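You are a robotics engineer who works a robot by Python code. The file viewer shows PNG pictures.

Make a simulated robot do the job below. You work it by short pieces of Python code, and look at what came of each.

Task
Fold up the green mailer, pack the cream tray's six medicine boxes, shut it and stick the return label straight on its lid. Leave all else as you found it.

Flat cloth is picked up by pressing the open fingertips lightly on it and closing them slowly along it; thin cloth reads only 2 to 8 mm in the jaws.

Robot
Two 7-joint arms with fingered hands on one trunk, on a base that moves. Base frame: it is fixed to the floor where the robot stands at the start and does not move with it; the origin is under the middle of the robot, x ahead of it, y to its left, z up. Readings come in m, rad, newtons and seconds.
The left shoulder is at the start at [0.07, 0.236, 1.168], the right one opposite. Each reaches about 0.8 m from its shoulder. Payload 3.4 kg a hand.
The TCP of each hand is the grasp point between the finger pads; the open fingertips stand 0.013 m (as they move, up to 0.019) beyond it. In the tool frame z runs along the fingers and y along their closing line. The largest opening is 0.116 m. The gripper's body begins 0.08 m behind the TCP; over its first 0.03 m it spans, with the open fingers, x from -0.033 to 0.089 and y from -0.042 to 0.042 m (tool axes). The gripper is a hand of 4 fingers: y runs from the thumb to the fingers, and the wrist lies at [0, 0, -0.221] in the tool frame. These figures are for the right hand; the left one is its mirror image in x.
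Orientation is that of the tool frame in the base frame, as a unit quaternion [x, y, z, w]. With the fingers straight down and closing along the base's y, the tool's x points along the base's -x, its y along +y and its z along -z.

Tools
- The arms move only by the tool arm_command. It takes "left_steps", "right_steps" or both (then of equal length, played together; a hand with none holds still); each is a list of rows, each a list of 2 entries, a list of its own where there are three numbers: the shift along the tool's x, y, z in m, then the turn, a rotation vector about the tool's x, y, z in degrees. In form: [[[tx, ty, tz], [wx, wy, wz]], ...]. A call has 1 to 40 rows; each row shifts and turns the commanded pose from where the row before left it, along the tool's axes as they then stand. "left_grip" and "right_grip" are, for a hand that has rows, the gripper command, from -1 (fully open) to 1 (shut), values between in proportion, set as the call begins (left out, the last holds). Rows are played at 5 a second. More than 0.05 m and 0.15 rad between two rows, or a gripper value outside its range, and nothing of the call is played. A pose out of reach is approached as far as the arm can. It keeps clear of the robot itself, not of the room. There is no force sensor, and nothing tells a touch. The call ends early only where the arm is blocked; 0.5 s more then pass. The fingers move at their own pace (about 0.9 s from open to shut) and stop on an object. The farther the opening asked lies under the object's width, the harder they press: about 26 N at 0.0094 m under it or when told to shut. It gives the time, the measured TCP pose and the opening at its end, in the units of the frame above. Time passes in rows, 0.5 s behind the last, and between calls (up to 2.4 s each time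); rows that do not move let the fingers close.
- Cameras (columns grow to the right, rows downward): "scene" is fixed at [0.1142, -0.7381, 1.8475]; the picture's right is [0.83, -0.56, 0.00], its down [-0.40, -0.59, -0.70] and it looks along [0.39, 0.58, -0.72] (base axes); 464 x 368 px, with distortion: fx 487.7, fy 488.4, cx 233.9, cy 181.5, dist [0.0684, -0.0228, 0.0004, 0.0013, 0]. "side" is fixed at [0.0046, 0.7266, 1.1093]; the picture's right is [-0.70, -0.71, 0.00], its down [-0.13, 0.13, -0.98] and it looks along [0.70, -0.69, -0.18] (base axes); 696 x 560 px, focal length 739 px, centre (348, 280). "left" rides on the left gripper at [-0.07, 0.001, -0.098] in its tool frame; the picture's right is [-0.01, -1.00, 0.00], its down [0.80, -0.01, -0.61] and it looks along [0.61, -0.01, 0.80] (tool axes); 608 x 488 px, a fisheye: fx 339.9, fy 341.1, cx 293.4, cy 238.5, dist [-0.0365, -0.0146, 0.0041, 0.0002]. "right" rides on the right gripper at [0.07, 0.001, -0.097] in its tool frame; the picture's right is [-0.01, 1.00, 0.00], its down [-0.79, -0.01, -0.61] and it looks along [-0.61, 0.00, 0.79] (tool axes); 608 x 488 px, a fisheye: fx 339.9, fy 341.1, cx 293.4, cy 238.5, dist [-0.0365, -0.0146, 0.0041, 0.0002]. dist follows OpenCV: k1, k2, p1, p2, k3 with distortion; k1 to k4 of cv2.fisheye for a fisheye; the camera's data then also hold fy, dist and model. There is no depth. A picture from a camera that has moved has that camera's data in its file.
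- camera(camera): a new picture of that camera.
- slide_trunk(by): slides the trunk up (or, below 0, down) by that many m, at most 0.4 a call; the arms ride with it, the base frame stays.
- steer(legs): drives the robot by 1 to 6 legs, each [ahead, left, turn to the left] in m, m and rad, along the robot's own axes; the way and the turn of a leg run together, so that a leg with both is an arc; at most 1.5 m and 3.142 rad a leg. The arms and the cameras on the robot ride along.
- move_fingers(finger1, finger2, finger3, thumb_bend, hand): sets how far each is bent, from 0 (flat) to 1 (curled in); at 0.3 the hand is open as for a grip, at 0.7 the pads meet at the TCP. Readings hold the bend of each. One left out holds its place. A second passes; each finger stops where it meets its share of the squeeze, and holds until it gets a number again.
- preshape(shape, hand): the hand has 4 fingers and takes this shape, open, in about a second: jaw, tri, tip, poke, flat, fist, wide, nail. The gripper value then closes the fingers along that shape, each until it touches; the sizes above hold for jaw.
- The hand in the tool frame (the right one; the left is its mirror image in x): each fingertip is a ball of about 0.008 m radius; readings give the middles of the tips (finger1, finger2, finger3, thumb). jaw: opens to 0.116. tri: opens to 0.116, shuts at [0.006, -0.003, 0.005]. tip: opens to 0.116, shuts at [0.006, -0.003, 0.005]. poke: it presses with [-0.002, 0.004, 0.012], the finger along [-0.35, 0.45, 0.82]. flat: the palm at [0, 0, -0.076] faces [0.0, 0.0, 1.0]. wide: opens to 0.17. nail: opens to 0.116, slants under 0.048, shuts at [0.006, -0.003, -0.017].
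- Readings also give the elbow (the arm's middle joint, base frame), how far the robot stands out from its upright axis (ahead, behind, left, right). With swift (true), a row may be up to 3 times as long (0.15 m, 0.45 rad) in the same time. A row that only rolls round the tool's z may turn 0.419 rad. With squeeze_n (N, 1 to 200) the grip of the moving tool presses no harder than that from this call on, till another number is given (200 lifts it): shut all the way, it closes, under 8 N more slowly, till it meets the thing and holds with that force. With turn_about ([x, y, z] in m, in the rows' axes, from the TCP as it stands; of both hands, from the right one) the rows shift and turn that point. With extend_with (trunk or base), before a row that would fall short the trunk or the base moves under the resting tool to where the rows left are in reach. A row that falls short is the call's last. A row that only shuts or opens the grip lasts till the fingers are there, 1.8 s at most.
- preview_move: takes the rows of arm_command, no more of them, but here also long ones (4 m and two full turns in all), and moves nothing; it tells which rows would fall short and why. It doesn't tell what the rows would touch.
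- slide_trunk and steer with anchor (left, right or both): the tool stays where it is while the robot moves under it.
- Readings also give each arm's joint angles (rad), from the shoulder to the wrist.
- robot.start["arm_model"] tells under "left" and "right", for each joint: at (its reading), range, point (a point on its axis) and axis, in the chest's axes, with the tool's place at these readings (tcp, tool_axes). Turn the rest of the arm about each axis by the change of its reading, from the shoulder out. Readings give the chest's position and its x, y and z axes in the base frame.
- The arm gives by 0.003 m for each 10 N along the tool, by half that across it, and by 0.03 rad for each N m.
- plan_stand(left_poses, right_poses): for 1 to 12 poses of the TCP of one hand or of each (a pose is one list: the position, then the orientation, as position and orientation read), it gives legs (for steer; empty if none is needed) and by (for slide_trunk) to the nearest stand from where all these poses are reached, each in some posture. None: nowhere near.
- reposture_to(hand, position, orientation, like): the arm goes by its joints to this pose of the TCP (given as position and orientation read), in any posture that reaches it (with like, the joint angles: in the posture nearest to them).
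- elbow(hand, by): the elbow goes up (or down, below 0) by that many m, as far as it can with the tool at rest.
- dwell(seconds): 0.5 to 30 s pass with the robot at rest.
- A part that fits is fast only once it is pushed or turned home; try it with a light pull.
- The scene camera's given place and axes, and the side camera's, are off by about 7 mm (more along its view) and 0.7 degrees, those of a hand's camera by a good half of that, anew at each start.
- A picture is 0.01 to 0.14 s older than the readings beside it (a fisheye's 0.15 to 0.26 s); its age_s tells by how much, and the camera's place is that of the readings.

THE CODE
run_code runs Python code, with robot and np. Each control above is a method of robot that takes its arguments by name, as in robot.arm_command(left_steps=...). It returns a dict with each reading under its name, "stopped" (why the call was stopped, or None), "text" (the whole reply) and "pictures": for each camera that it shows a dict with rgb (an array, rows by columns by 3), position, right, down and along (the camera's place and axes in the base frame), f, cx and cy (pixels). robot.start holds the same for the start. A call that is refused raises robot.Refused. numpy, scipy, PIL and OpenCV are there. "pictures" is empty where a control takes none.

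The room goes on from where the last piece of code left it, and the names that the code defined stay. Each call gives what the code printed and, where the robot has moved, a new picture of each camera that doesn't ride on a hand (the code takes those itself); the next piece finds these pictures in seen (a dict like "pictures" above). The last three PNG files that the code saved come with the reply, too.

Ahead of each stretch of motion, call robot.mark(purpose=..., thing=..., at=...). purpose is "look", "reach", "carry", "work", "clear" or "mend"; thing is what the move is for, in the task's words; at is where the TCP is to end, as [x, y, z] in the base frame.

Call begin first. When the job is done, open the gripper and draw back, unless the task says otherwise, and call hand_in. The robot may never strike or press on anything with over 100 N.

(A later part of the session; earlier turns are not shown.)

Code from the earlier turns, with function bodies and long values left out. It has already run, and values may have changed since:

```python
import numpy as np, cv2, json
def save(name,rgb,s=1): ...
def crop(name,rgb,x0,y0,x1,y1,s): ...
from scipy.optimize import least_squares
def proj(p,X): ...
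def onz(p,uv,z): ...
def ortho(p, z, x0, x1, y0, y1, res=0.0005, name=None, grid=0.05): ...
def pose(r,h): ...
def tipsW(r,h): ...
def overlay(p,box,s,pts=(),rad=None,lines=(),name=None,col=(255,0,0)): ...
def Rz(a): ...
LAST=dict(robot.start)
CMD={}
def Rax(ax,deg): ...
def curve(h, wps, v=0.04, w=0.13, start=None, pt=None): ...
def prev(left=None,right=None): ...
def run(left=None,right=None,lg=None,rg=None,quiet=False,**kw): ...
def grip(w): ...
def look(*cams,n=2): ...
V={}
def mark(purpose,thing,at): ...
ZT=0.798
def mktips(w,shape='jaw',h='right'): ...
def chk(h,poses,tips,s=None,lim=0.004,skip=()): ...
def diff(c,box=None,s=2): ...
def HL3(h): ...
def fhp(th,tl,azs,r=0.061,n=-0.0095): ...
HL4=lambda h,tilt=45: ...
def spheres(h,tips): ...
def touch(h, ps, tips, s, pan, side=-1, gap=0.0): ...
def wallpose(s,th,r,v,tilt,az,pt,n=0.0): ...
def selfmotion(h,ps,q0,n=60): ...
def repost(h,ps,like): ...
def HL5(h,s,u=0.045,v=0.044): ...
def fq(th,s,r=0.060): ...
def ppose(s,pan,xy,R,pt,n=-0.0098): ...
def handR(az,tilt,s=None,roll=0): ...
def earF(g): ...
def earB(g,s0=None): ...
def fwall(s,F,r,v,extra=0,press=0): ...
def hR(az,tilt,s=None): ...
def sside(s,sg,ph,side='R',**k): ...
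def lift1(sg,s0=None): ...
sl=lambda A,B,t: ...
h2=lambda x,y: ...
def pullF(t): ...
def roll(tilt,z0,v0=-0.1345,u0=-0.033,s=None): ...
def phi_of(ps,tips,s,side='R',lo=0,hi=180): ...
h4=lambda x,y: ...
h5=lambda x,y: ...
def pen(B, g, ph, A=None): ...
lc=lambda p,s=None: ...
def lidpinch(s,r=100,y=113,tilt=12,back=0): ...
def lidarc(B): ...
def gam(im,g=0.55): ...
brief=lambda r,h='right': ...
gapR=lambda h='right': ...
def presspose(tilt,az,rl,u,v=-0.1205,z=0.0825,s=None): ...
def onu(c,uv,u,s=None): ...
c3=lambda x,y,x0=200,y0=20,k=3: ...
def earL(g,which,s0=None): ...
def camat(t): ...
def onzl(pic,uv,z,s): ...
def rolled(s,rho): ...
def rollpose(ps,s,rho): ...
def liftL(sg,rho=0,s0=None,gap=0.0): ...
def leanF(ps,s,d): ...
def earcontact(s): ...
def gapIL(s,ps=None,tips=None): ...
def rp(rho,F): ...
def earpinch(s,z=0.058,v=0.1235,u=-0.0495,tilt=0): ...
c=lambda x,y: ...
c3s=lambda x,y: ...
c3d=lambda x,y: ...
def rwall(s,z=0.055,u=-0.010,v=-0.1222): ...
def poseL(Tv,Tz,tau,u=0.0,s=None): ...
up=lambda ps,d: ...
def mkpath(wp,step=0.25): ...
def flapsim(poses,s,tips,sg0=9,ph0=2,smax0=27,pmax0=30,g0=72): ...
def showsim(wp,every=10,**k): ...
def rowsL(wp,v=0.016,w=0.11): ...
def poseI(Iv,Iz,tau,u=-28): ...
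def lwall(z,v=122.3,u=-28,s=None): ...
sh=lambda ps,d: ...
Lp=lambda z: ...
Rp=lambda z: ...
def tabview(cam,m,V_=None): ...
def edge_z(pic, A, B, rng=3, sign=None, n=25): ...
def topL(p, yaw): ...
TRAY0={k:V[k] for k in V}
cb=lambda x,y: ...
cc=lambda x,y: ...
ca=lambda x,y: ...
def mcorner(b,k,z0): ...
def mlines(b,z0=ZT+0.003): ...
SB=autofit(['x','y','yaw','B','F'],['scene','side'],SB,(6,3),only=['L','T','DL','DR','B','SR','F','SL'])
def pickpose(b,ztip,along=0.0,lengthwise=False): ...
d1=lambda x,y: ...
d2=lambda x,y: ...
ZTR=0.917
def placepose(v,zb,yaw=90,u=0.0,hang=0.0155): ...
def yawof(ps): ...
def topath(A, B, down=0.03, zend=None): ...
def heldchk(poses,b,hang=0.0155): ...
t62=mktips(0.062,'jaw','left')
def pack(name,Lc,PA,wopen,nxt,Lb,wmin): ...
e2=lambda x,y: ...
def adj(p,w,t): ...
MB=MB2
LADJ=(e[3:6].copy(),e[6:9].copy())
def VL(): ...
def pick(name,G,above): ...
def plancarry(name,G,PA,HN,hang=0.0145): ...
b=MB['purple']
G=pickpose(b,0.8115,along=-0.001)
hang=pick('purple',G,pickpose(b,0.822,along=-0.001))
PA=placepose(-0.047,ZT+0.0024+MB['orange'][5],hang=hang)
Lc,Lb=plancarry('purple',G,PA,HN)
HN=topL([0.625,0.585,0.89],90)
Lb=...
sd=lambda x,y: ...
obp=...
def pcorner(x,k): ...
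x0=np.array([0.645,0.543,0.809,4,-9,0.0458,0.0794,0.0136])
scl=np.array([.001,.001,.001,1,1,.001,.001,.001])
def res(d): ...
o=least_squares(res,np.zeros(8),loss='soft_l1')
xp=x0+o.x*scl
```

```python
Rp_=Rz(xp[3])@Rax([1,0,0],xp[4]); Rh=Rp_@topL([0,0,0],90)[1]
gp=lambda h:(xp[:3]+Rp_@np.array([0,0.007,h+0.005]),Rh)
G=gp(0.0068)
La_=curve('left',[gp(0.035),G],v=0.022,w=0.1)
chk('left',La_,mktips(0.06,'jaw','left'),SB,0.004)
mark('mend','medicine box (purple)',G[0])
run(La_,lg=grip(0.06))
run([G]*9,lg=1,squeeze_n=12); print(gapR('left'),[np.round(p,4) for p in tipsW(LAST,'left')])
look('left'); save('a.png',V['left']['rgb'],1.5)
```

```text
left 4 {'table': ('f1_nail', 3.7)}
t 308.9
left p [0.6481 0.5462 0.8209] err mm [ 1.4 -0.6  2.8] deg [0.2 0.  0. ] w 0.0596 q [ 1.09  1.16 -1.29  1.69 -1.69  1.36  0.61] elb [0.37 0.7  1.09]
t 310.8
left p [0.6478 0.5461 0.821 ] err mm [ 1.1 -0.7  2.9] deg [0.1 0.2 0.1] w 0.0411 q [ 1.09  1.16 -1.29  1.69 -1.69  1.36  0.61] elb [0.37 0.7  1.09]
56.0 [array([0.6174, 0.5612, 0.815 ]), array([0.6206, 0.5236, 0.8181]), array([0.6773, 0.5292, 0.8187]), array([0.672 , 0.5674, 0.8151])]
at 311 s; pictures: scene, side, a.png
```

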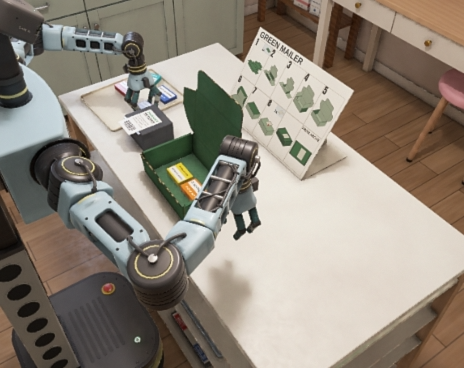

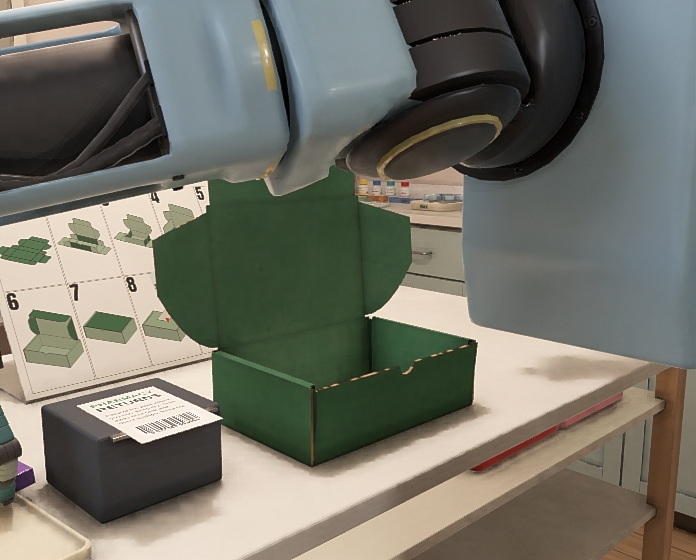

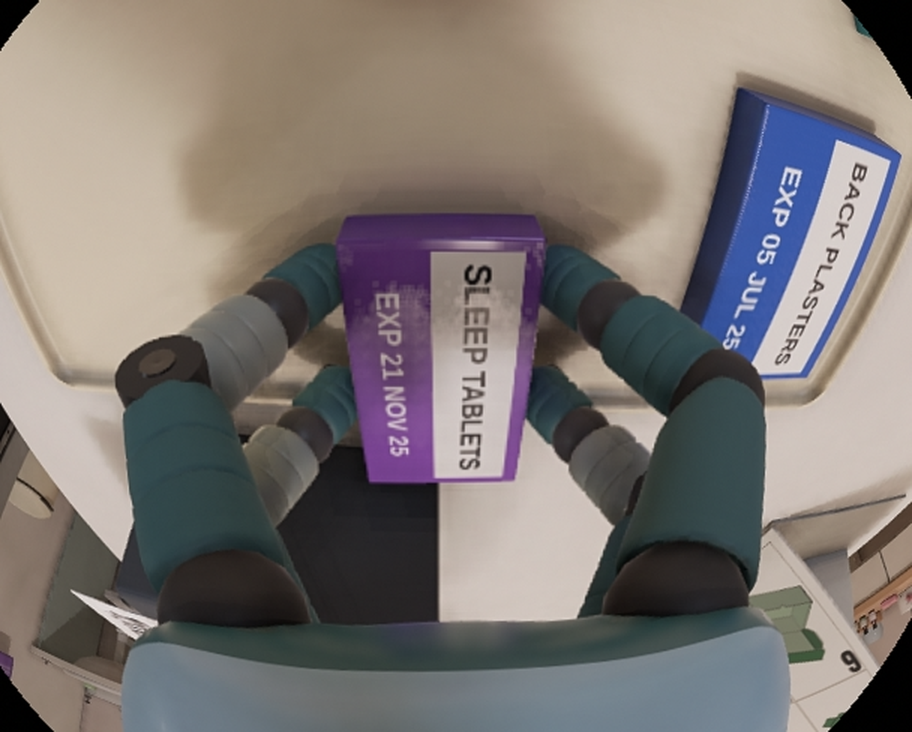

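```python
im0=V['left']['rgb'].copy()
L0=[gp(0.0068+d) for d in (0.004,0.010,0.02,0.035)]
mark('carry','medicine box (purple)',PA[0])
run(L0); print(gapR('left'))
look('left'); save('a.png',np.hstack([im0[110:350,150:450],V['left']['rgb'][110:350,150:450]]),2.4)
```

```text
t 312.2
left p [0.648  0.5495 0.8547] err mm [ 1.7 -1.2  1.9] deg [-0.  0.  0.] w 0.0411 q [ 1.13  1.19 -1.26  1.72 -1.65  1.44  0.62] elb [0.37 0.7  1.1 ]
55.4
at 312 s; pictures: scene, side, a.png
```

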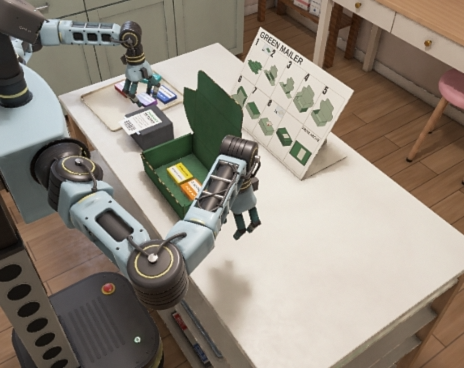

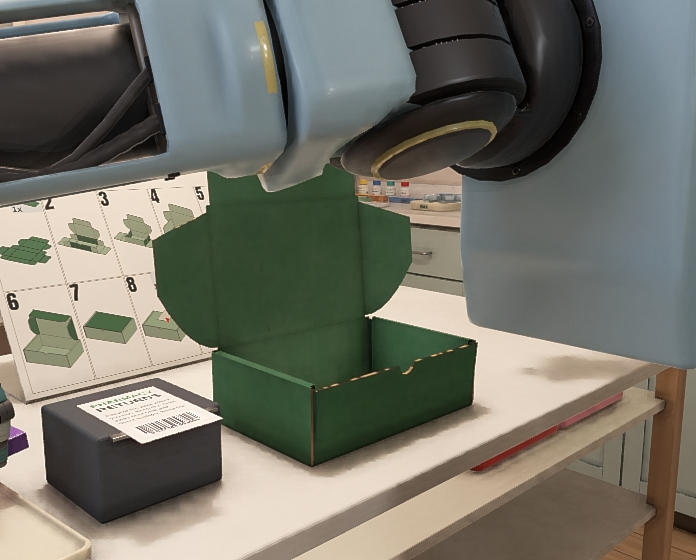

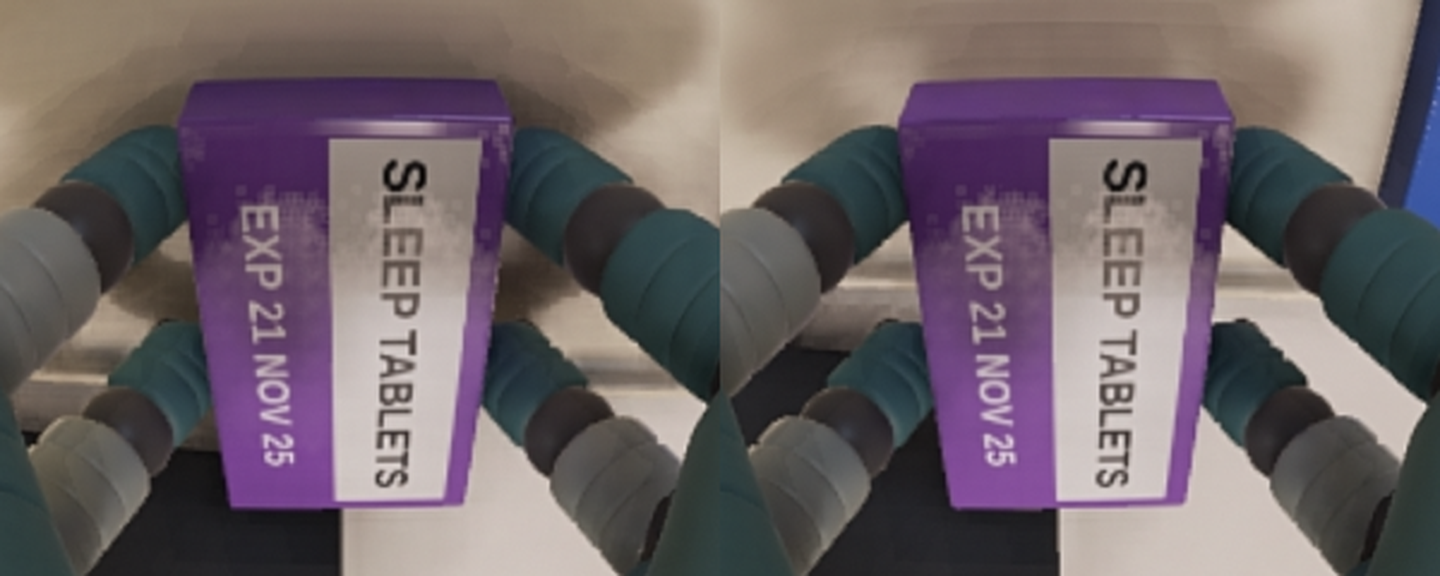

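```python
PA=placepose(-0.040,ZT+0.0024+0.017,hang=0.0145); HN=pickpose(MB['red'],0.8125)
W=[topL([0.645,0.553,0.895],94),topL([0.632,0.53,0.918],92),topL([0.60,0.44,ZTR+0.007],90),topL([0.585,0.36,ZTR+0.006],89),topL([PA[0][0],PA[0][1]+0.045,ZTR],89),topL([PA[0][0],PA[0][1]+0.004,0.885],89),up(PA,0.012)]
Lc=curve('left',W,v=0.044,w=0.14)+[PA]
bb=MB['purple'].copy(); bb[4]+=0.014; print(heldchk(Lc,bb,0.0145))
Lb=topath(PA,HN)+[HN]; Lb=Lb[:-1]+[pickpose(MB['red'],0.822),HN]
if prev(Lc+Lb):
    if pack('purple',Lc,PA,0.060,('reach','medicine box (red)'),Lb,0.034):
        look('left','scene'); overlay(VL(),(0,0,608,488),2,lines=sum([mlines(MB[n],0.8022) for n in ('red','teal','blue')],[]),name='b.png')
        crop('c.png',V['scene']['rgb'],75,60,275,230,4)
```

```text
{}
every row is in reach
t 315.5
left p [0.5842 0.1148 0.8358] err mm [ 0.5 -2.5  3.9] deg [-0.3  0.  -0.1] w 0.0409 q [ 1.26 -0.05 -1.52  1.36 -1.89  1.56  1.39] elb [0.5  0.41 1.07]
t 320.5
left p [0.638  0.6876 0.8176] err mm [-0.3  1.7  0.1] deg [-0.2  0.2  0. ] w 0.0597 q [ 1.06  1.29 -1.27  1.47 -1.69  1.36  0.31] elb [0.34 0.71 1.11]
at 321 s; pictures: scene, side, a.png, b.png, c.png
```

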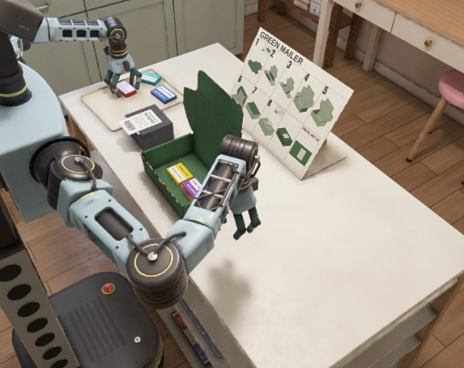

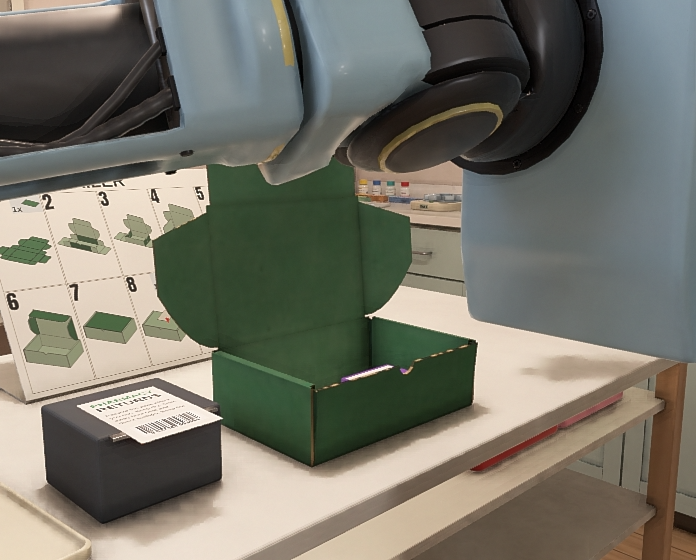

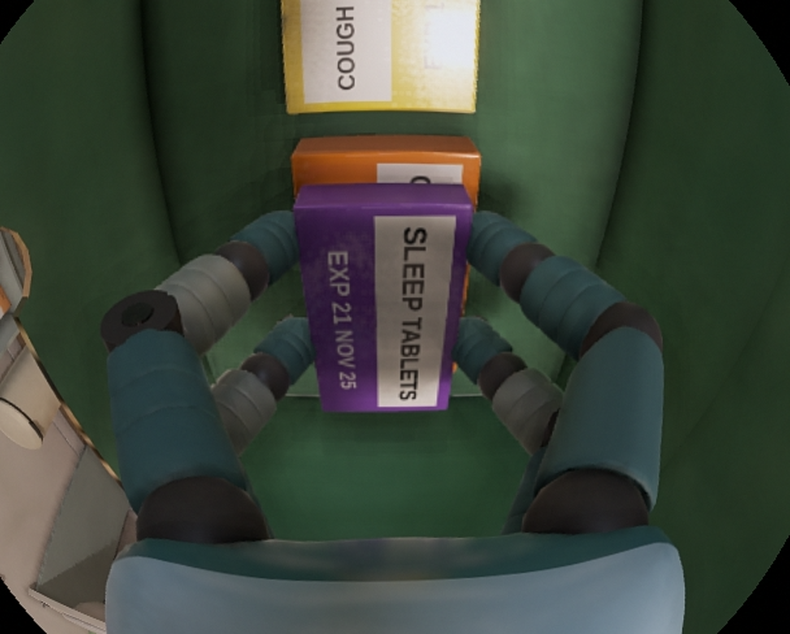

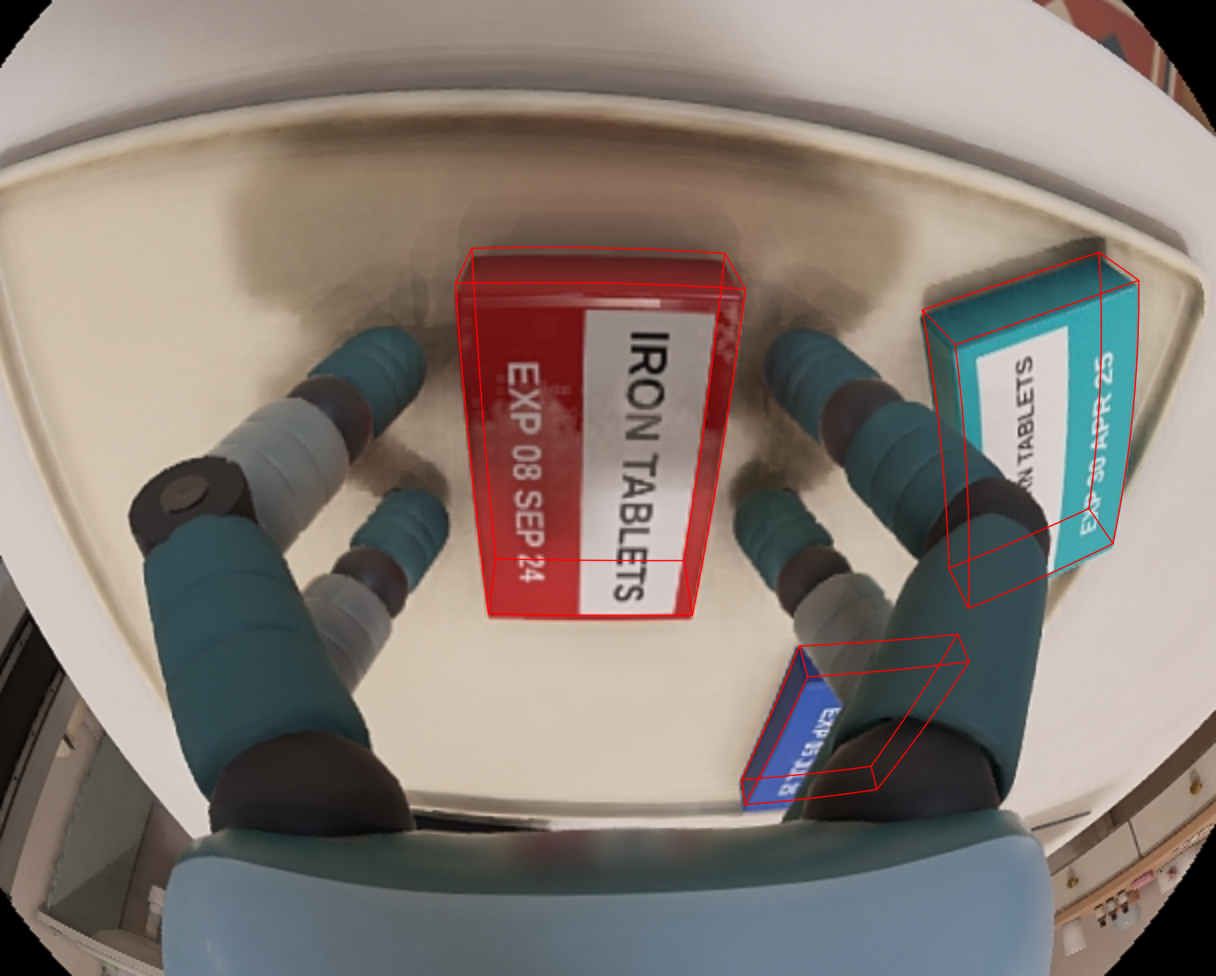

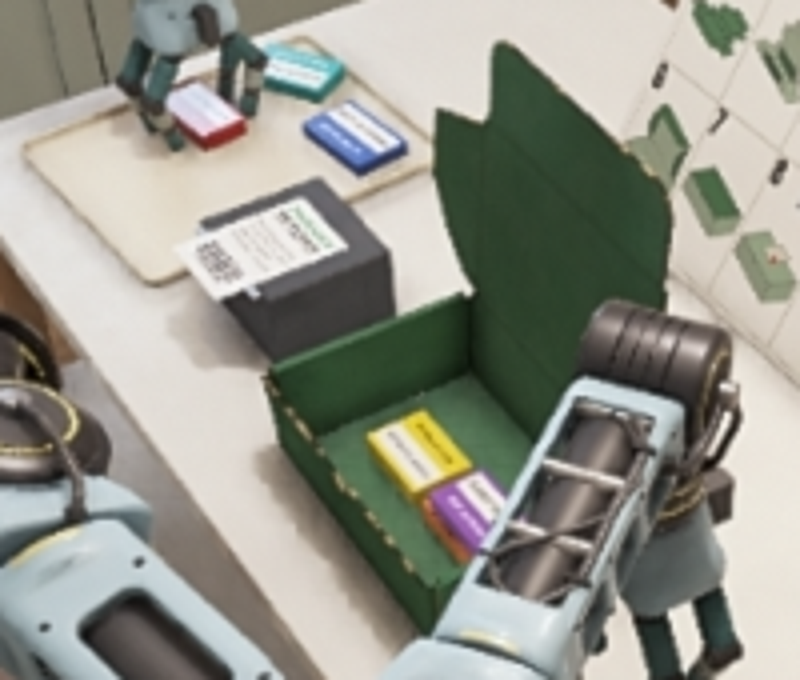

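```python
im=ortho(VL(),0.8105,0.68,0.81,0.64,0.78,res=0.0002,grid=0.01)
b=MB['teal']
def topx(p,x1=0.81,y1=0.78,res=0.0002): return (int(round((y1-p[1])/res)),int(round((x1-p[0])/res)))
pts=[mcorner(b,k+(0,),0.803) for k in [(-1,-1),(1,-1),(1,1),(-1,1)]]
cv2.polylines(im,[np.array([topx(p) for p in pts])],True,(255,0,0),1)
im2=ortho(adj(TRAY0['left'],*LADJ),0.8105,0.68,0.81,0.64,0.78,res=0.0002,grid=0.01)
cv2.polylines(im2,[np.array([topx(p) for p in pts])],True,(255,0,0),1)
save('a.png',np.hstack([im,im2]))
```

```text
at 321 s; pictures: a.png
```

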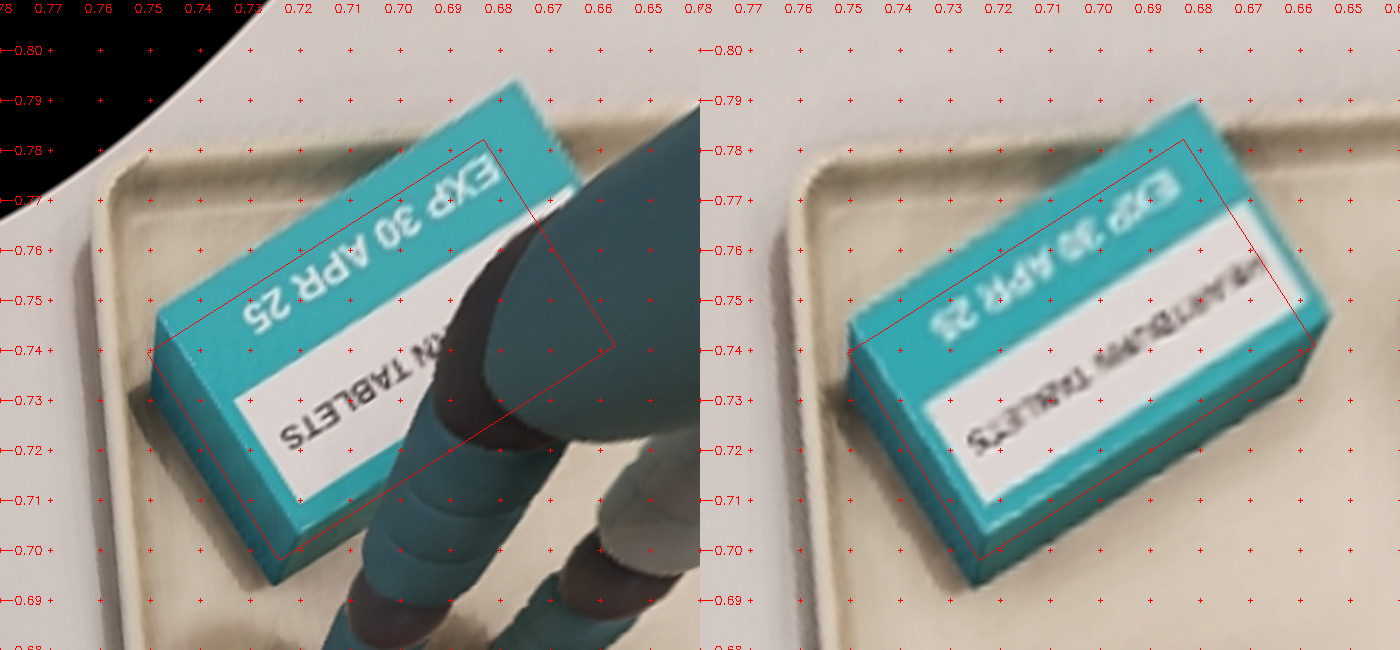

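```python
def gripit(G,wmax):
    run([G]*7,lg=1,squeeze_n=12,quiet=True); w=LAST['left_width']; print('width',w,'z',pose(LAST,'left')[0][2]); return 0.03<w<wmax
def carrypath(G,PA): 
    A=up(G,0.012); return [up(G,0.004),A]+topath(A,PA)+[PA]
G=CMD['left']; b=MB['red']
bt=MB['teal']
def tealpose(z): 
    p=pickpose(bt,z,along=0.0115); return (p[0]+Rz(bt[2])@np.array([-0.003,0,0]),p[1])
PA=placepose(0.046,ZT+0.0024+0.0175,hang=0.016); HN=tealpose(0.838)
Lc=carrypath(G,PA); Lb=topath(PA,HN)+[HN]
chk('left',Lc[2:-2],mktips(b[3],'jaw','left'),SB,0.006,skip=('base','table')); print(heldchk(Lc,b)); chk('left',Lb,t62,SB,0.006,skip=('base','table'))
if prev(Lc+Lb+[tealpose(0.812)]) and gripit(G,0.043):
    if pack('red',Lc,PA,0.060,('reach','medicine box (teal)'),Lb,0.034):
        look('left','scene',n=4); overlay(VL(),(0,0,608,488),2,lines=sum([mlines(MB[n],0.8022) for n in ('teal','blue')],[]),name='b.png')
        crop('c.png',V['scene']['rgb'],75,60,275,230,4)
```

```text
{}
every row is in reach
width 0.0413 z 0.8179
t 326.0
left p [0.5843 0.2017 0.8344] err mm [-0.7 -1.6  0.5] deg [0.  0.  0.2] w 0.041 q [ 1.23  0.26 -1.48  1.67 -1.91  1.6   1.38] elb [0.5  0.5  1.06]
t 330.6
left p [0.7322 0.7128 0.8418] err mm [ 0.8  0.9 -1.2] deg [-0.1 -0.1 -0.2] w 0.0594 q [ 1.23  0.89 -1.22  0.81 -1.78  1.48  0.46] elb [0.43 0.65 1.1 ]
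at 331 s; pictures: scene, side, a.png, b.png, c.png
```

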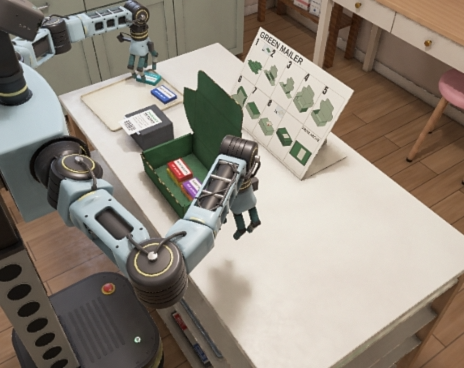

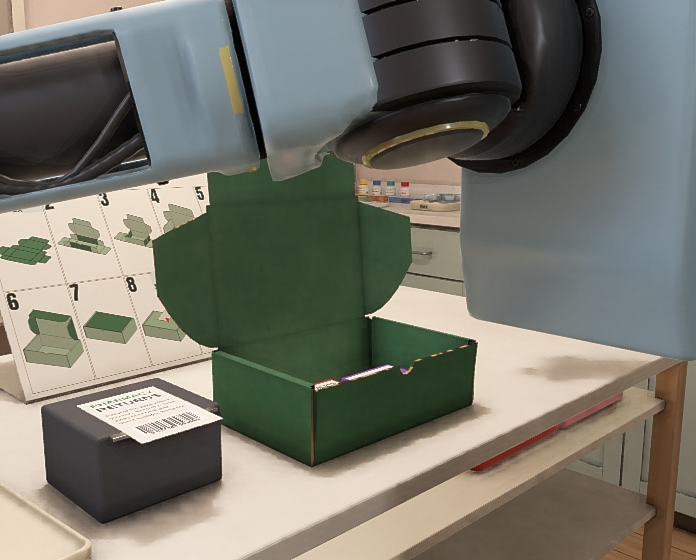

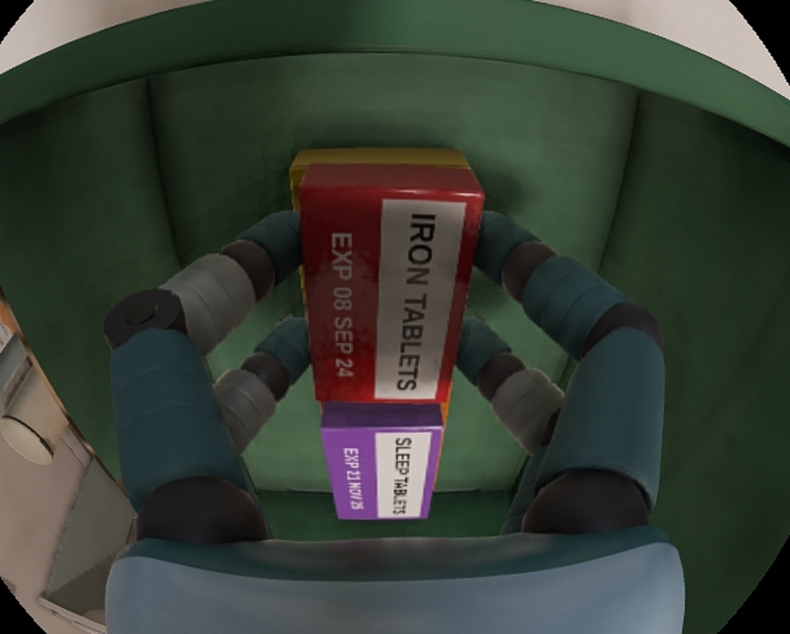

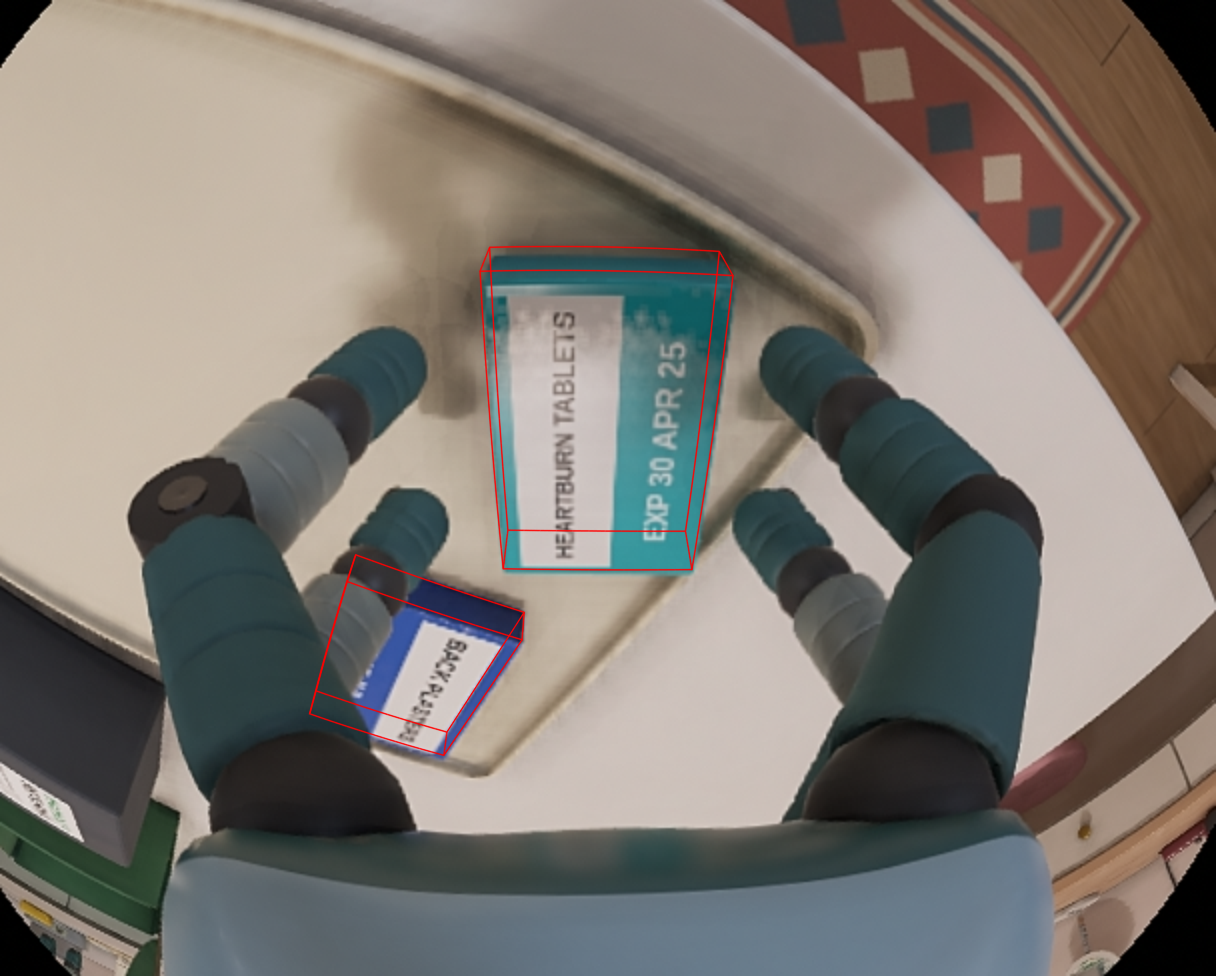

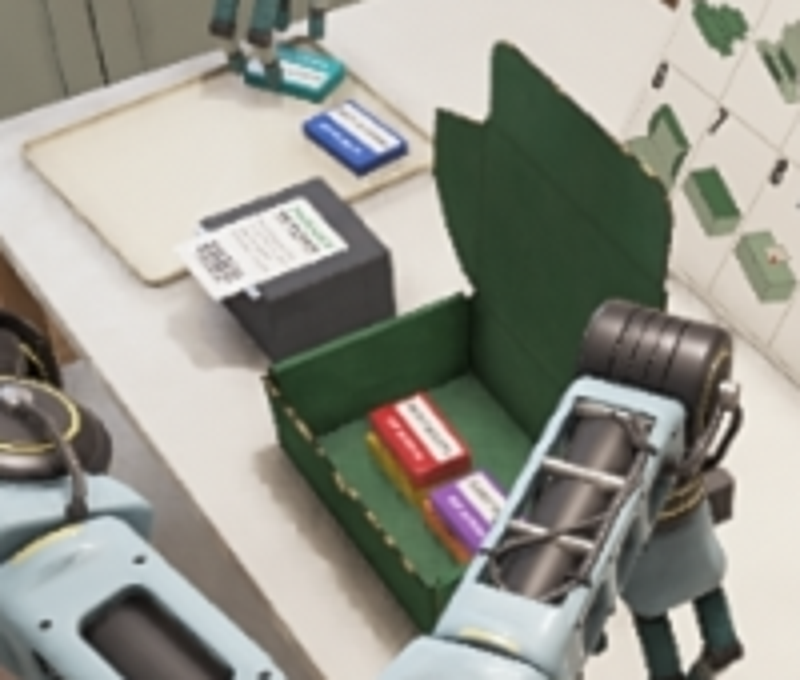

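```python
im=ortho(VL(),0.8105,0.68,0.81,0.64,0.78,res=0.0002,grid=0.01)
cv2.polylines(im,[np.array([topx(p) for p in pts])],True,(255,0,0),1)
pm=pose(LAST,'left'); G=tealpose(0.812); d=pm[0]-CMD['left'][0]
for t in np.array(LAST['left_fingertips']):
    p=G[0]+G[1]@t+d*[1,1,0]; cv2.circle(im,topx(p),40,(0,0,255),1); cv2.circle(im,topx(p),35,(0,0,255),1)
save('a.png',im,1.4)
```

```text
at 331 s; pictures: a.png
```

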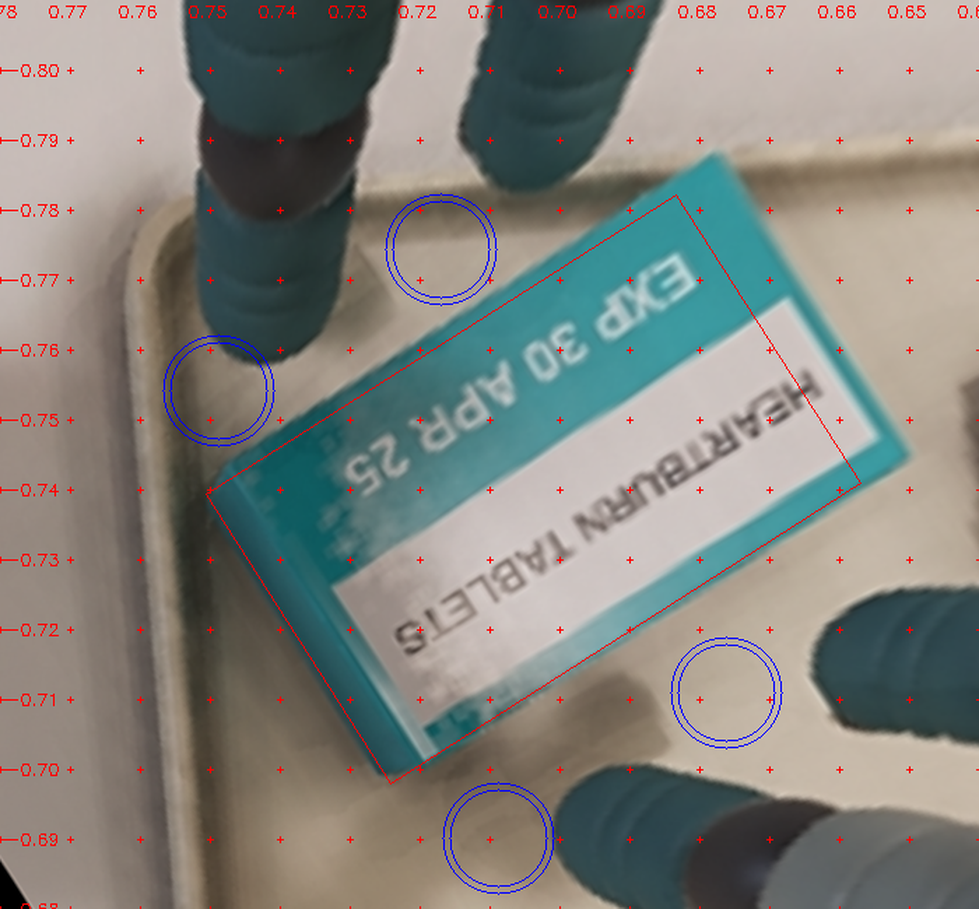

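```python
def tealpose(z): 
    p=pickpose(bt,z,along=0.0112); return (p[0]+Rz(bt[2])@np.array([-0.0041,0,0]),p[1])
G=tealpose(0.8118)
mark('reach','medicine box (teal)',G[0])
run([tealpose(0.824),tealpose(0.816),G])
if gripit(G,0.048):
    look('left'); im0=V['left']['rgb'].copy()
    PA=placepose(-0.035,ZT+0.0024+0.0175+0.0136,hang=0.0162)
    mark('carry','medicine box (teal)',PA[0])
    run([up(G,d) for d in (0.004,0.011,0.022)]); look('left')
    save('a.png',np.hstack([im0[90:350,150:480],V['left']['rgb'][90:350,150:480]]),2.2)
```

```text
t 331.6
left p [0.7314 0.7106 0.8175] err mm [ 0.8 -0.5  0.7] deg [ 0.  -0.2 -0. ] w 0.0599 q [ 1.19  0.87 -1.22  0.77 -1.78  1.43  0.45] elb [0.43 0.65 1.09]
width 0.0448 z 0.8176
t 334.4
left p [0.7313 0.7103 0.8377] err mm [ 0.7 -0.8 -1.1] deg [-0.2 -0.  -0.1] w 0.0446 q [ 1.22  0.9  -1.22  0.82 -1.78  1.48  0.47] elb [0.43 0.65 1.09]
at 334 s; pictures: scene, side, a.png
```

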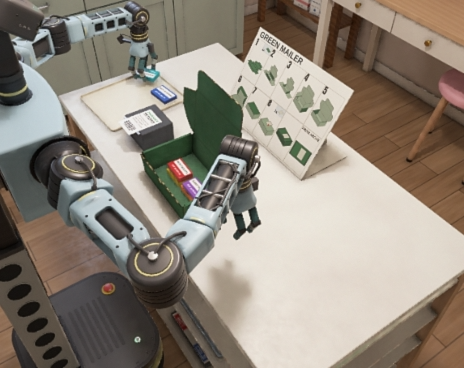

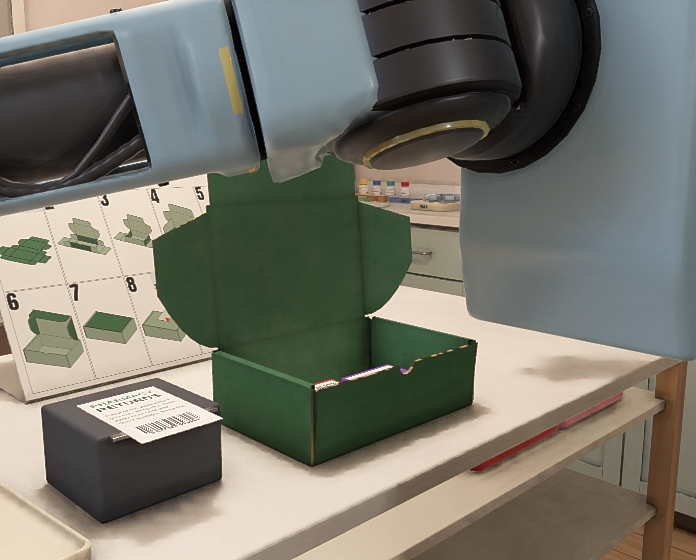

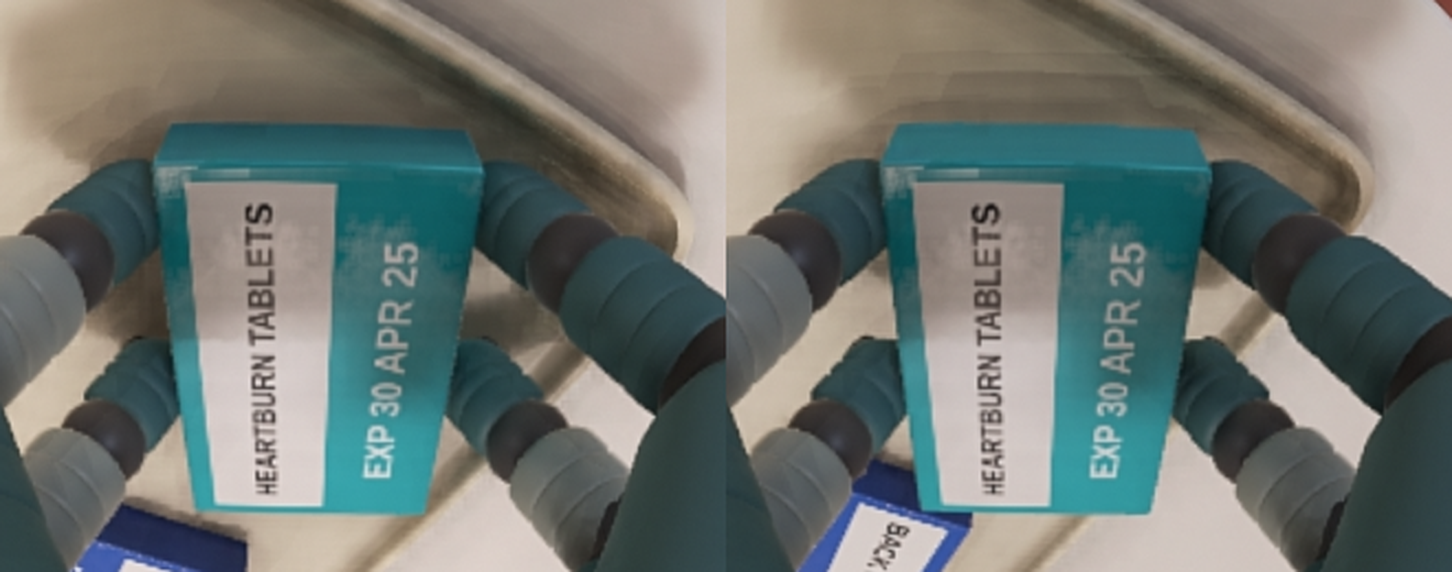

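```python
bbl=MB['blue']; HN=pickpose(bbl,0.836,along=0.001)
Lc=topath(CMD['left'],PA)+[PA]; Lb=topath(PA,HN)+[HN]
bb=MB['teal'].copy(); bb[4]+=0.026
chk('left',Lc[:-2],mktips(0.049,'jaw','left'),SB,0.008,skip=('base','table')); print(heldchk(Lc,bb)); chk('left',Lb,mktips(0.064,'jaw','left'),SB,0.008,skip=('base','table'))
if prev(Lc+Lb):
    if pack('teal',Lc,PA,0.064,('reach','medicine box (blue)'),Lb,0.038):
        look('left','scene',n=4); overlay(VL(),(0,0,608,488),2,lines=sum([mlines(MB[n],0.8022) for n in ('blue',)],[]),name='b.png')
        crop('c.png',V['scene']['rgb'],75,60,275,230,4)
```

```text
{}
every row is in reach
t 338.4
left p [0.5841 0.1204 0.8487] err mm [ 0.3 -1.9  1. ] deg [0.2 0.2 0.1] w 0.0445 q [ 1.27 -0.03 -1.5   1.39 -1.88  1.6   1.4 ] elb [0.51 0.42 1.07]
t 342.9
left p [0.7402 0.5844 0.8399] err mm [ 0.2 -1.5 -1.1] deg [-0.   0.2 -0.1] w 0.0647 q [ 1.23  0.85 -1.29  1.16 -1.78  1.5   0.41] elb [0.44 0.64 1.09]
at 343 s; pictures: scene, side, a.png, b.png, c.png
```

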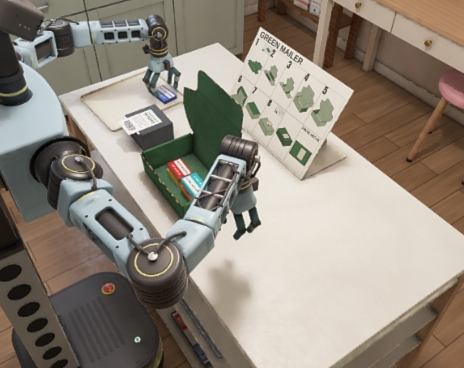

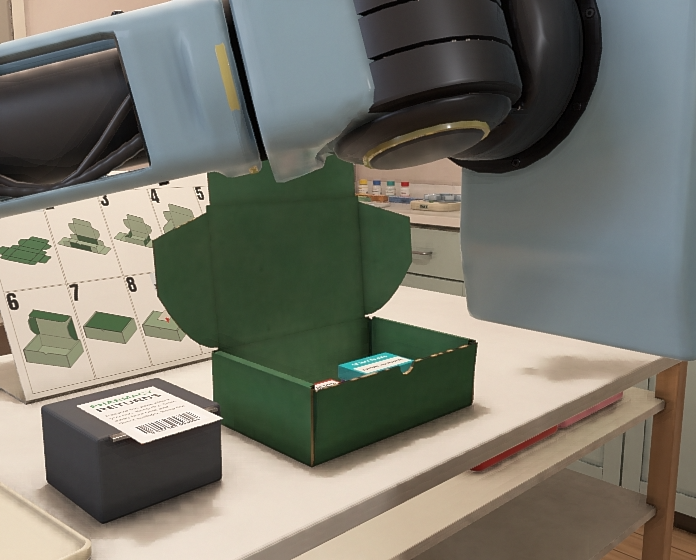

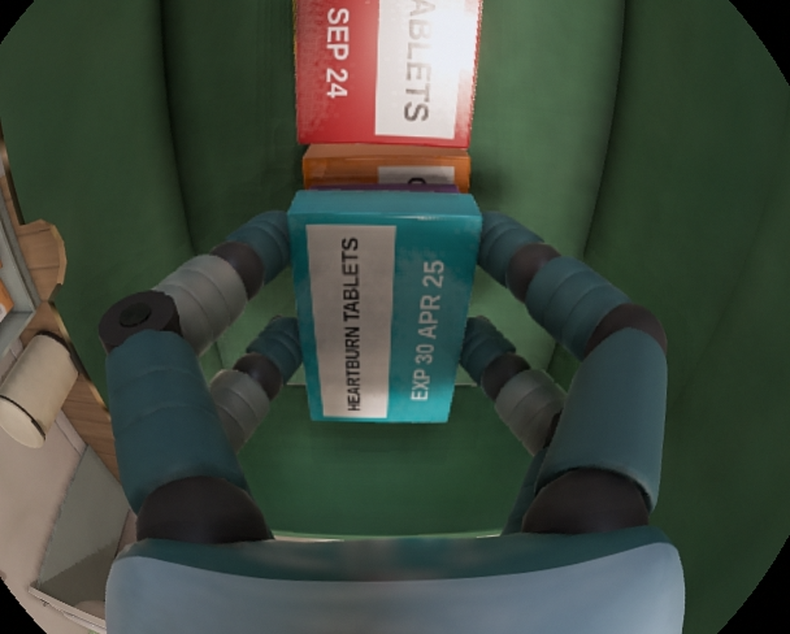

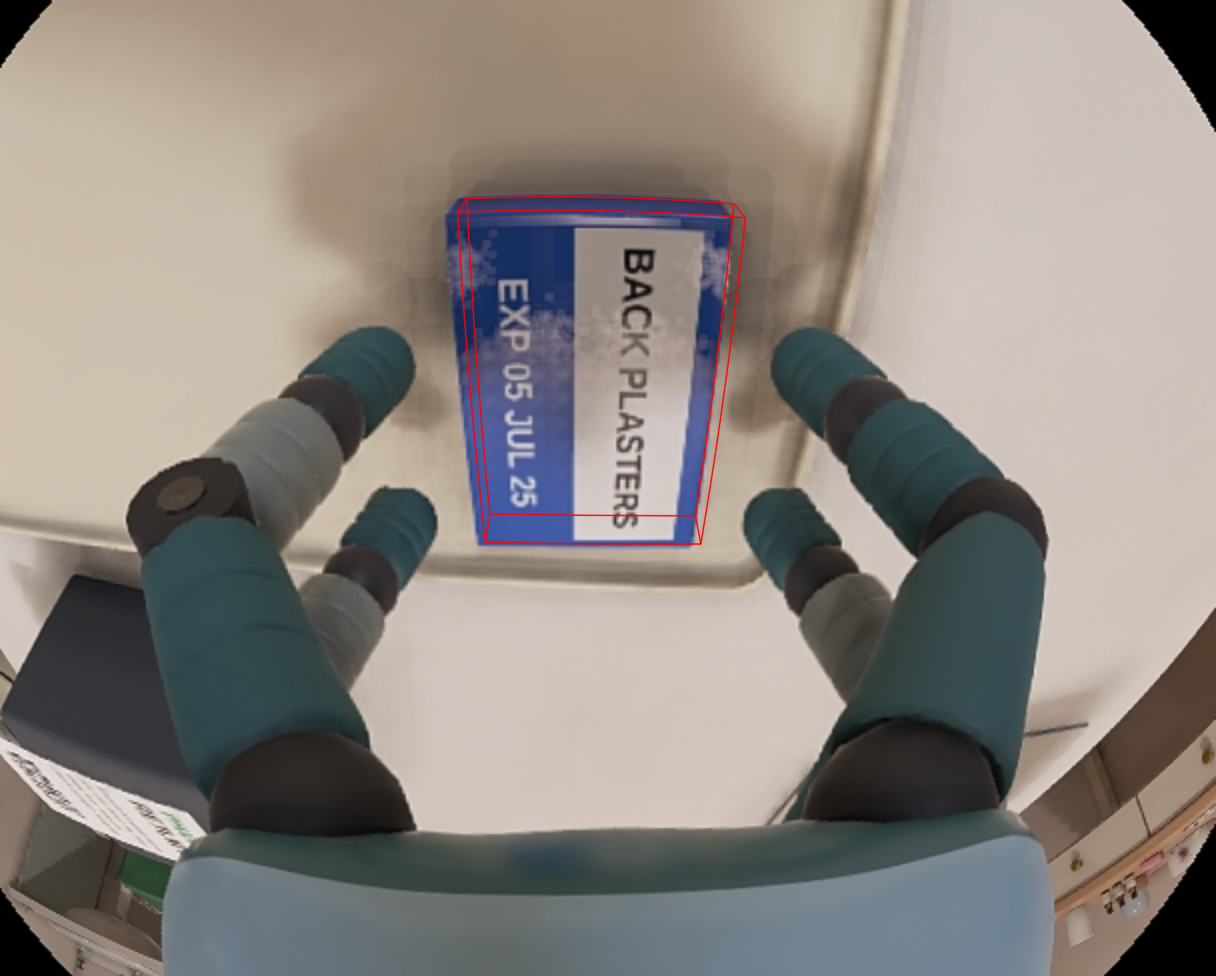

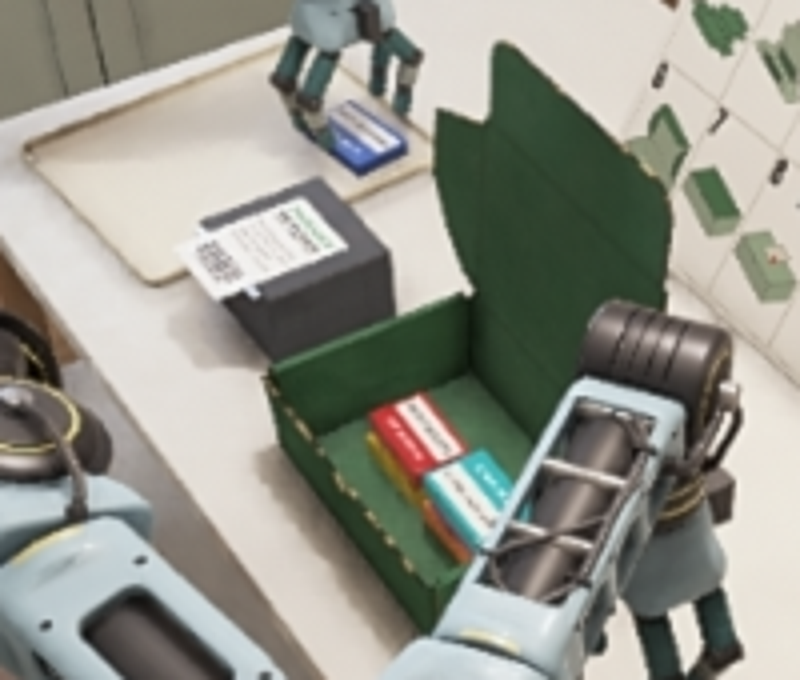

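```python
def bluepose(z):
    p=pickpose(bbl,z,along=0.001); return (p[0]+Rz(bbl[2])@np.array([-0.0007,0,0]),p[1])
G=bluepose(0.8102)
mark('reach','medicine box (blue)',G[0])
run([bluepose(0.822),bluepose(0.814),G])
if gripit(G,0.053):
    look('left'); im0=V['left']['rgb'].copy()
    PA=placepose(0.045,ZT+0.0024+0.0175+0.017,hang=0.0155)
    mark('carry','medicine box (blue)',PA[0])
    run([up(G,d) for d in (0.003,0.007,0.014,0.024)]); look('left')
    save('a.png',np.hstack([im0[90:350,150:480],V['left']['rgb'][90:350,150:480]]),2.2)
```

```text
t 343.8
left p [0.7385 0.5851 0.8183] err mm [-0.8 -0.7  3.1] deg [ 0.2 -0.2 -0.1] w 0.0644 q [ 1.19  0.83 -1.3   1.12 -1.8   1.45  0.4 ] elb [0.44 0.64 1.08]
width 0.0488 z 0.8169
t 347.1
left p [0.74   0.5863 0.8393] err mm [0.7 0.5 0.1] deg [ 0.1 -0.1  0. ] w 0.049 q [ 1.22  0.85 -1.28  1.16 -1.79  1.5   0.41] elb [0.44 0.64 1.09]
at 347 s; pictures: scene, side, a.png
```

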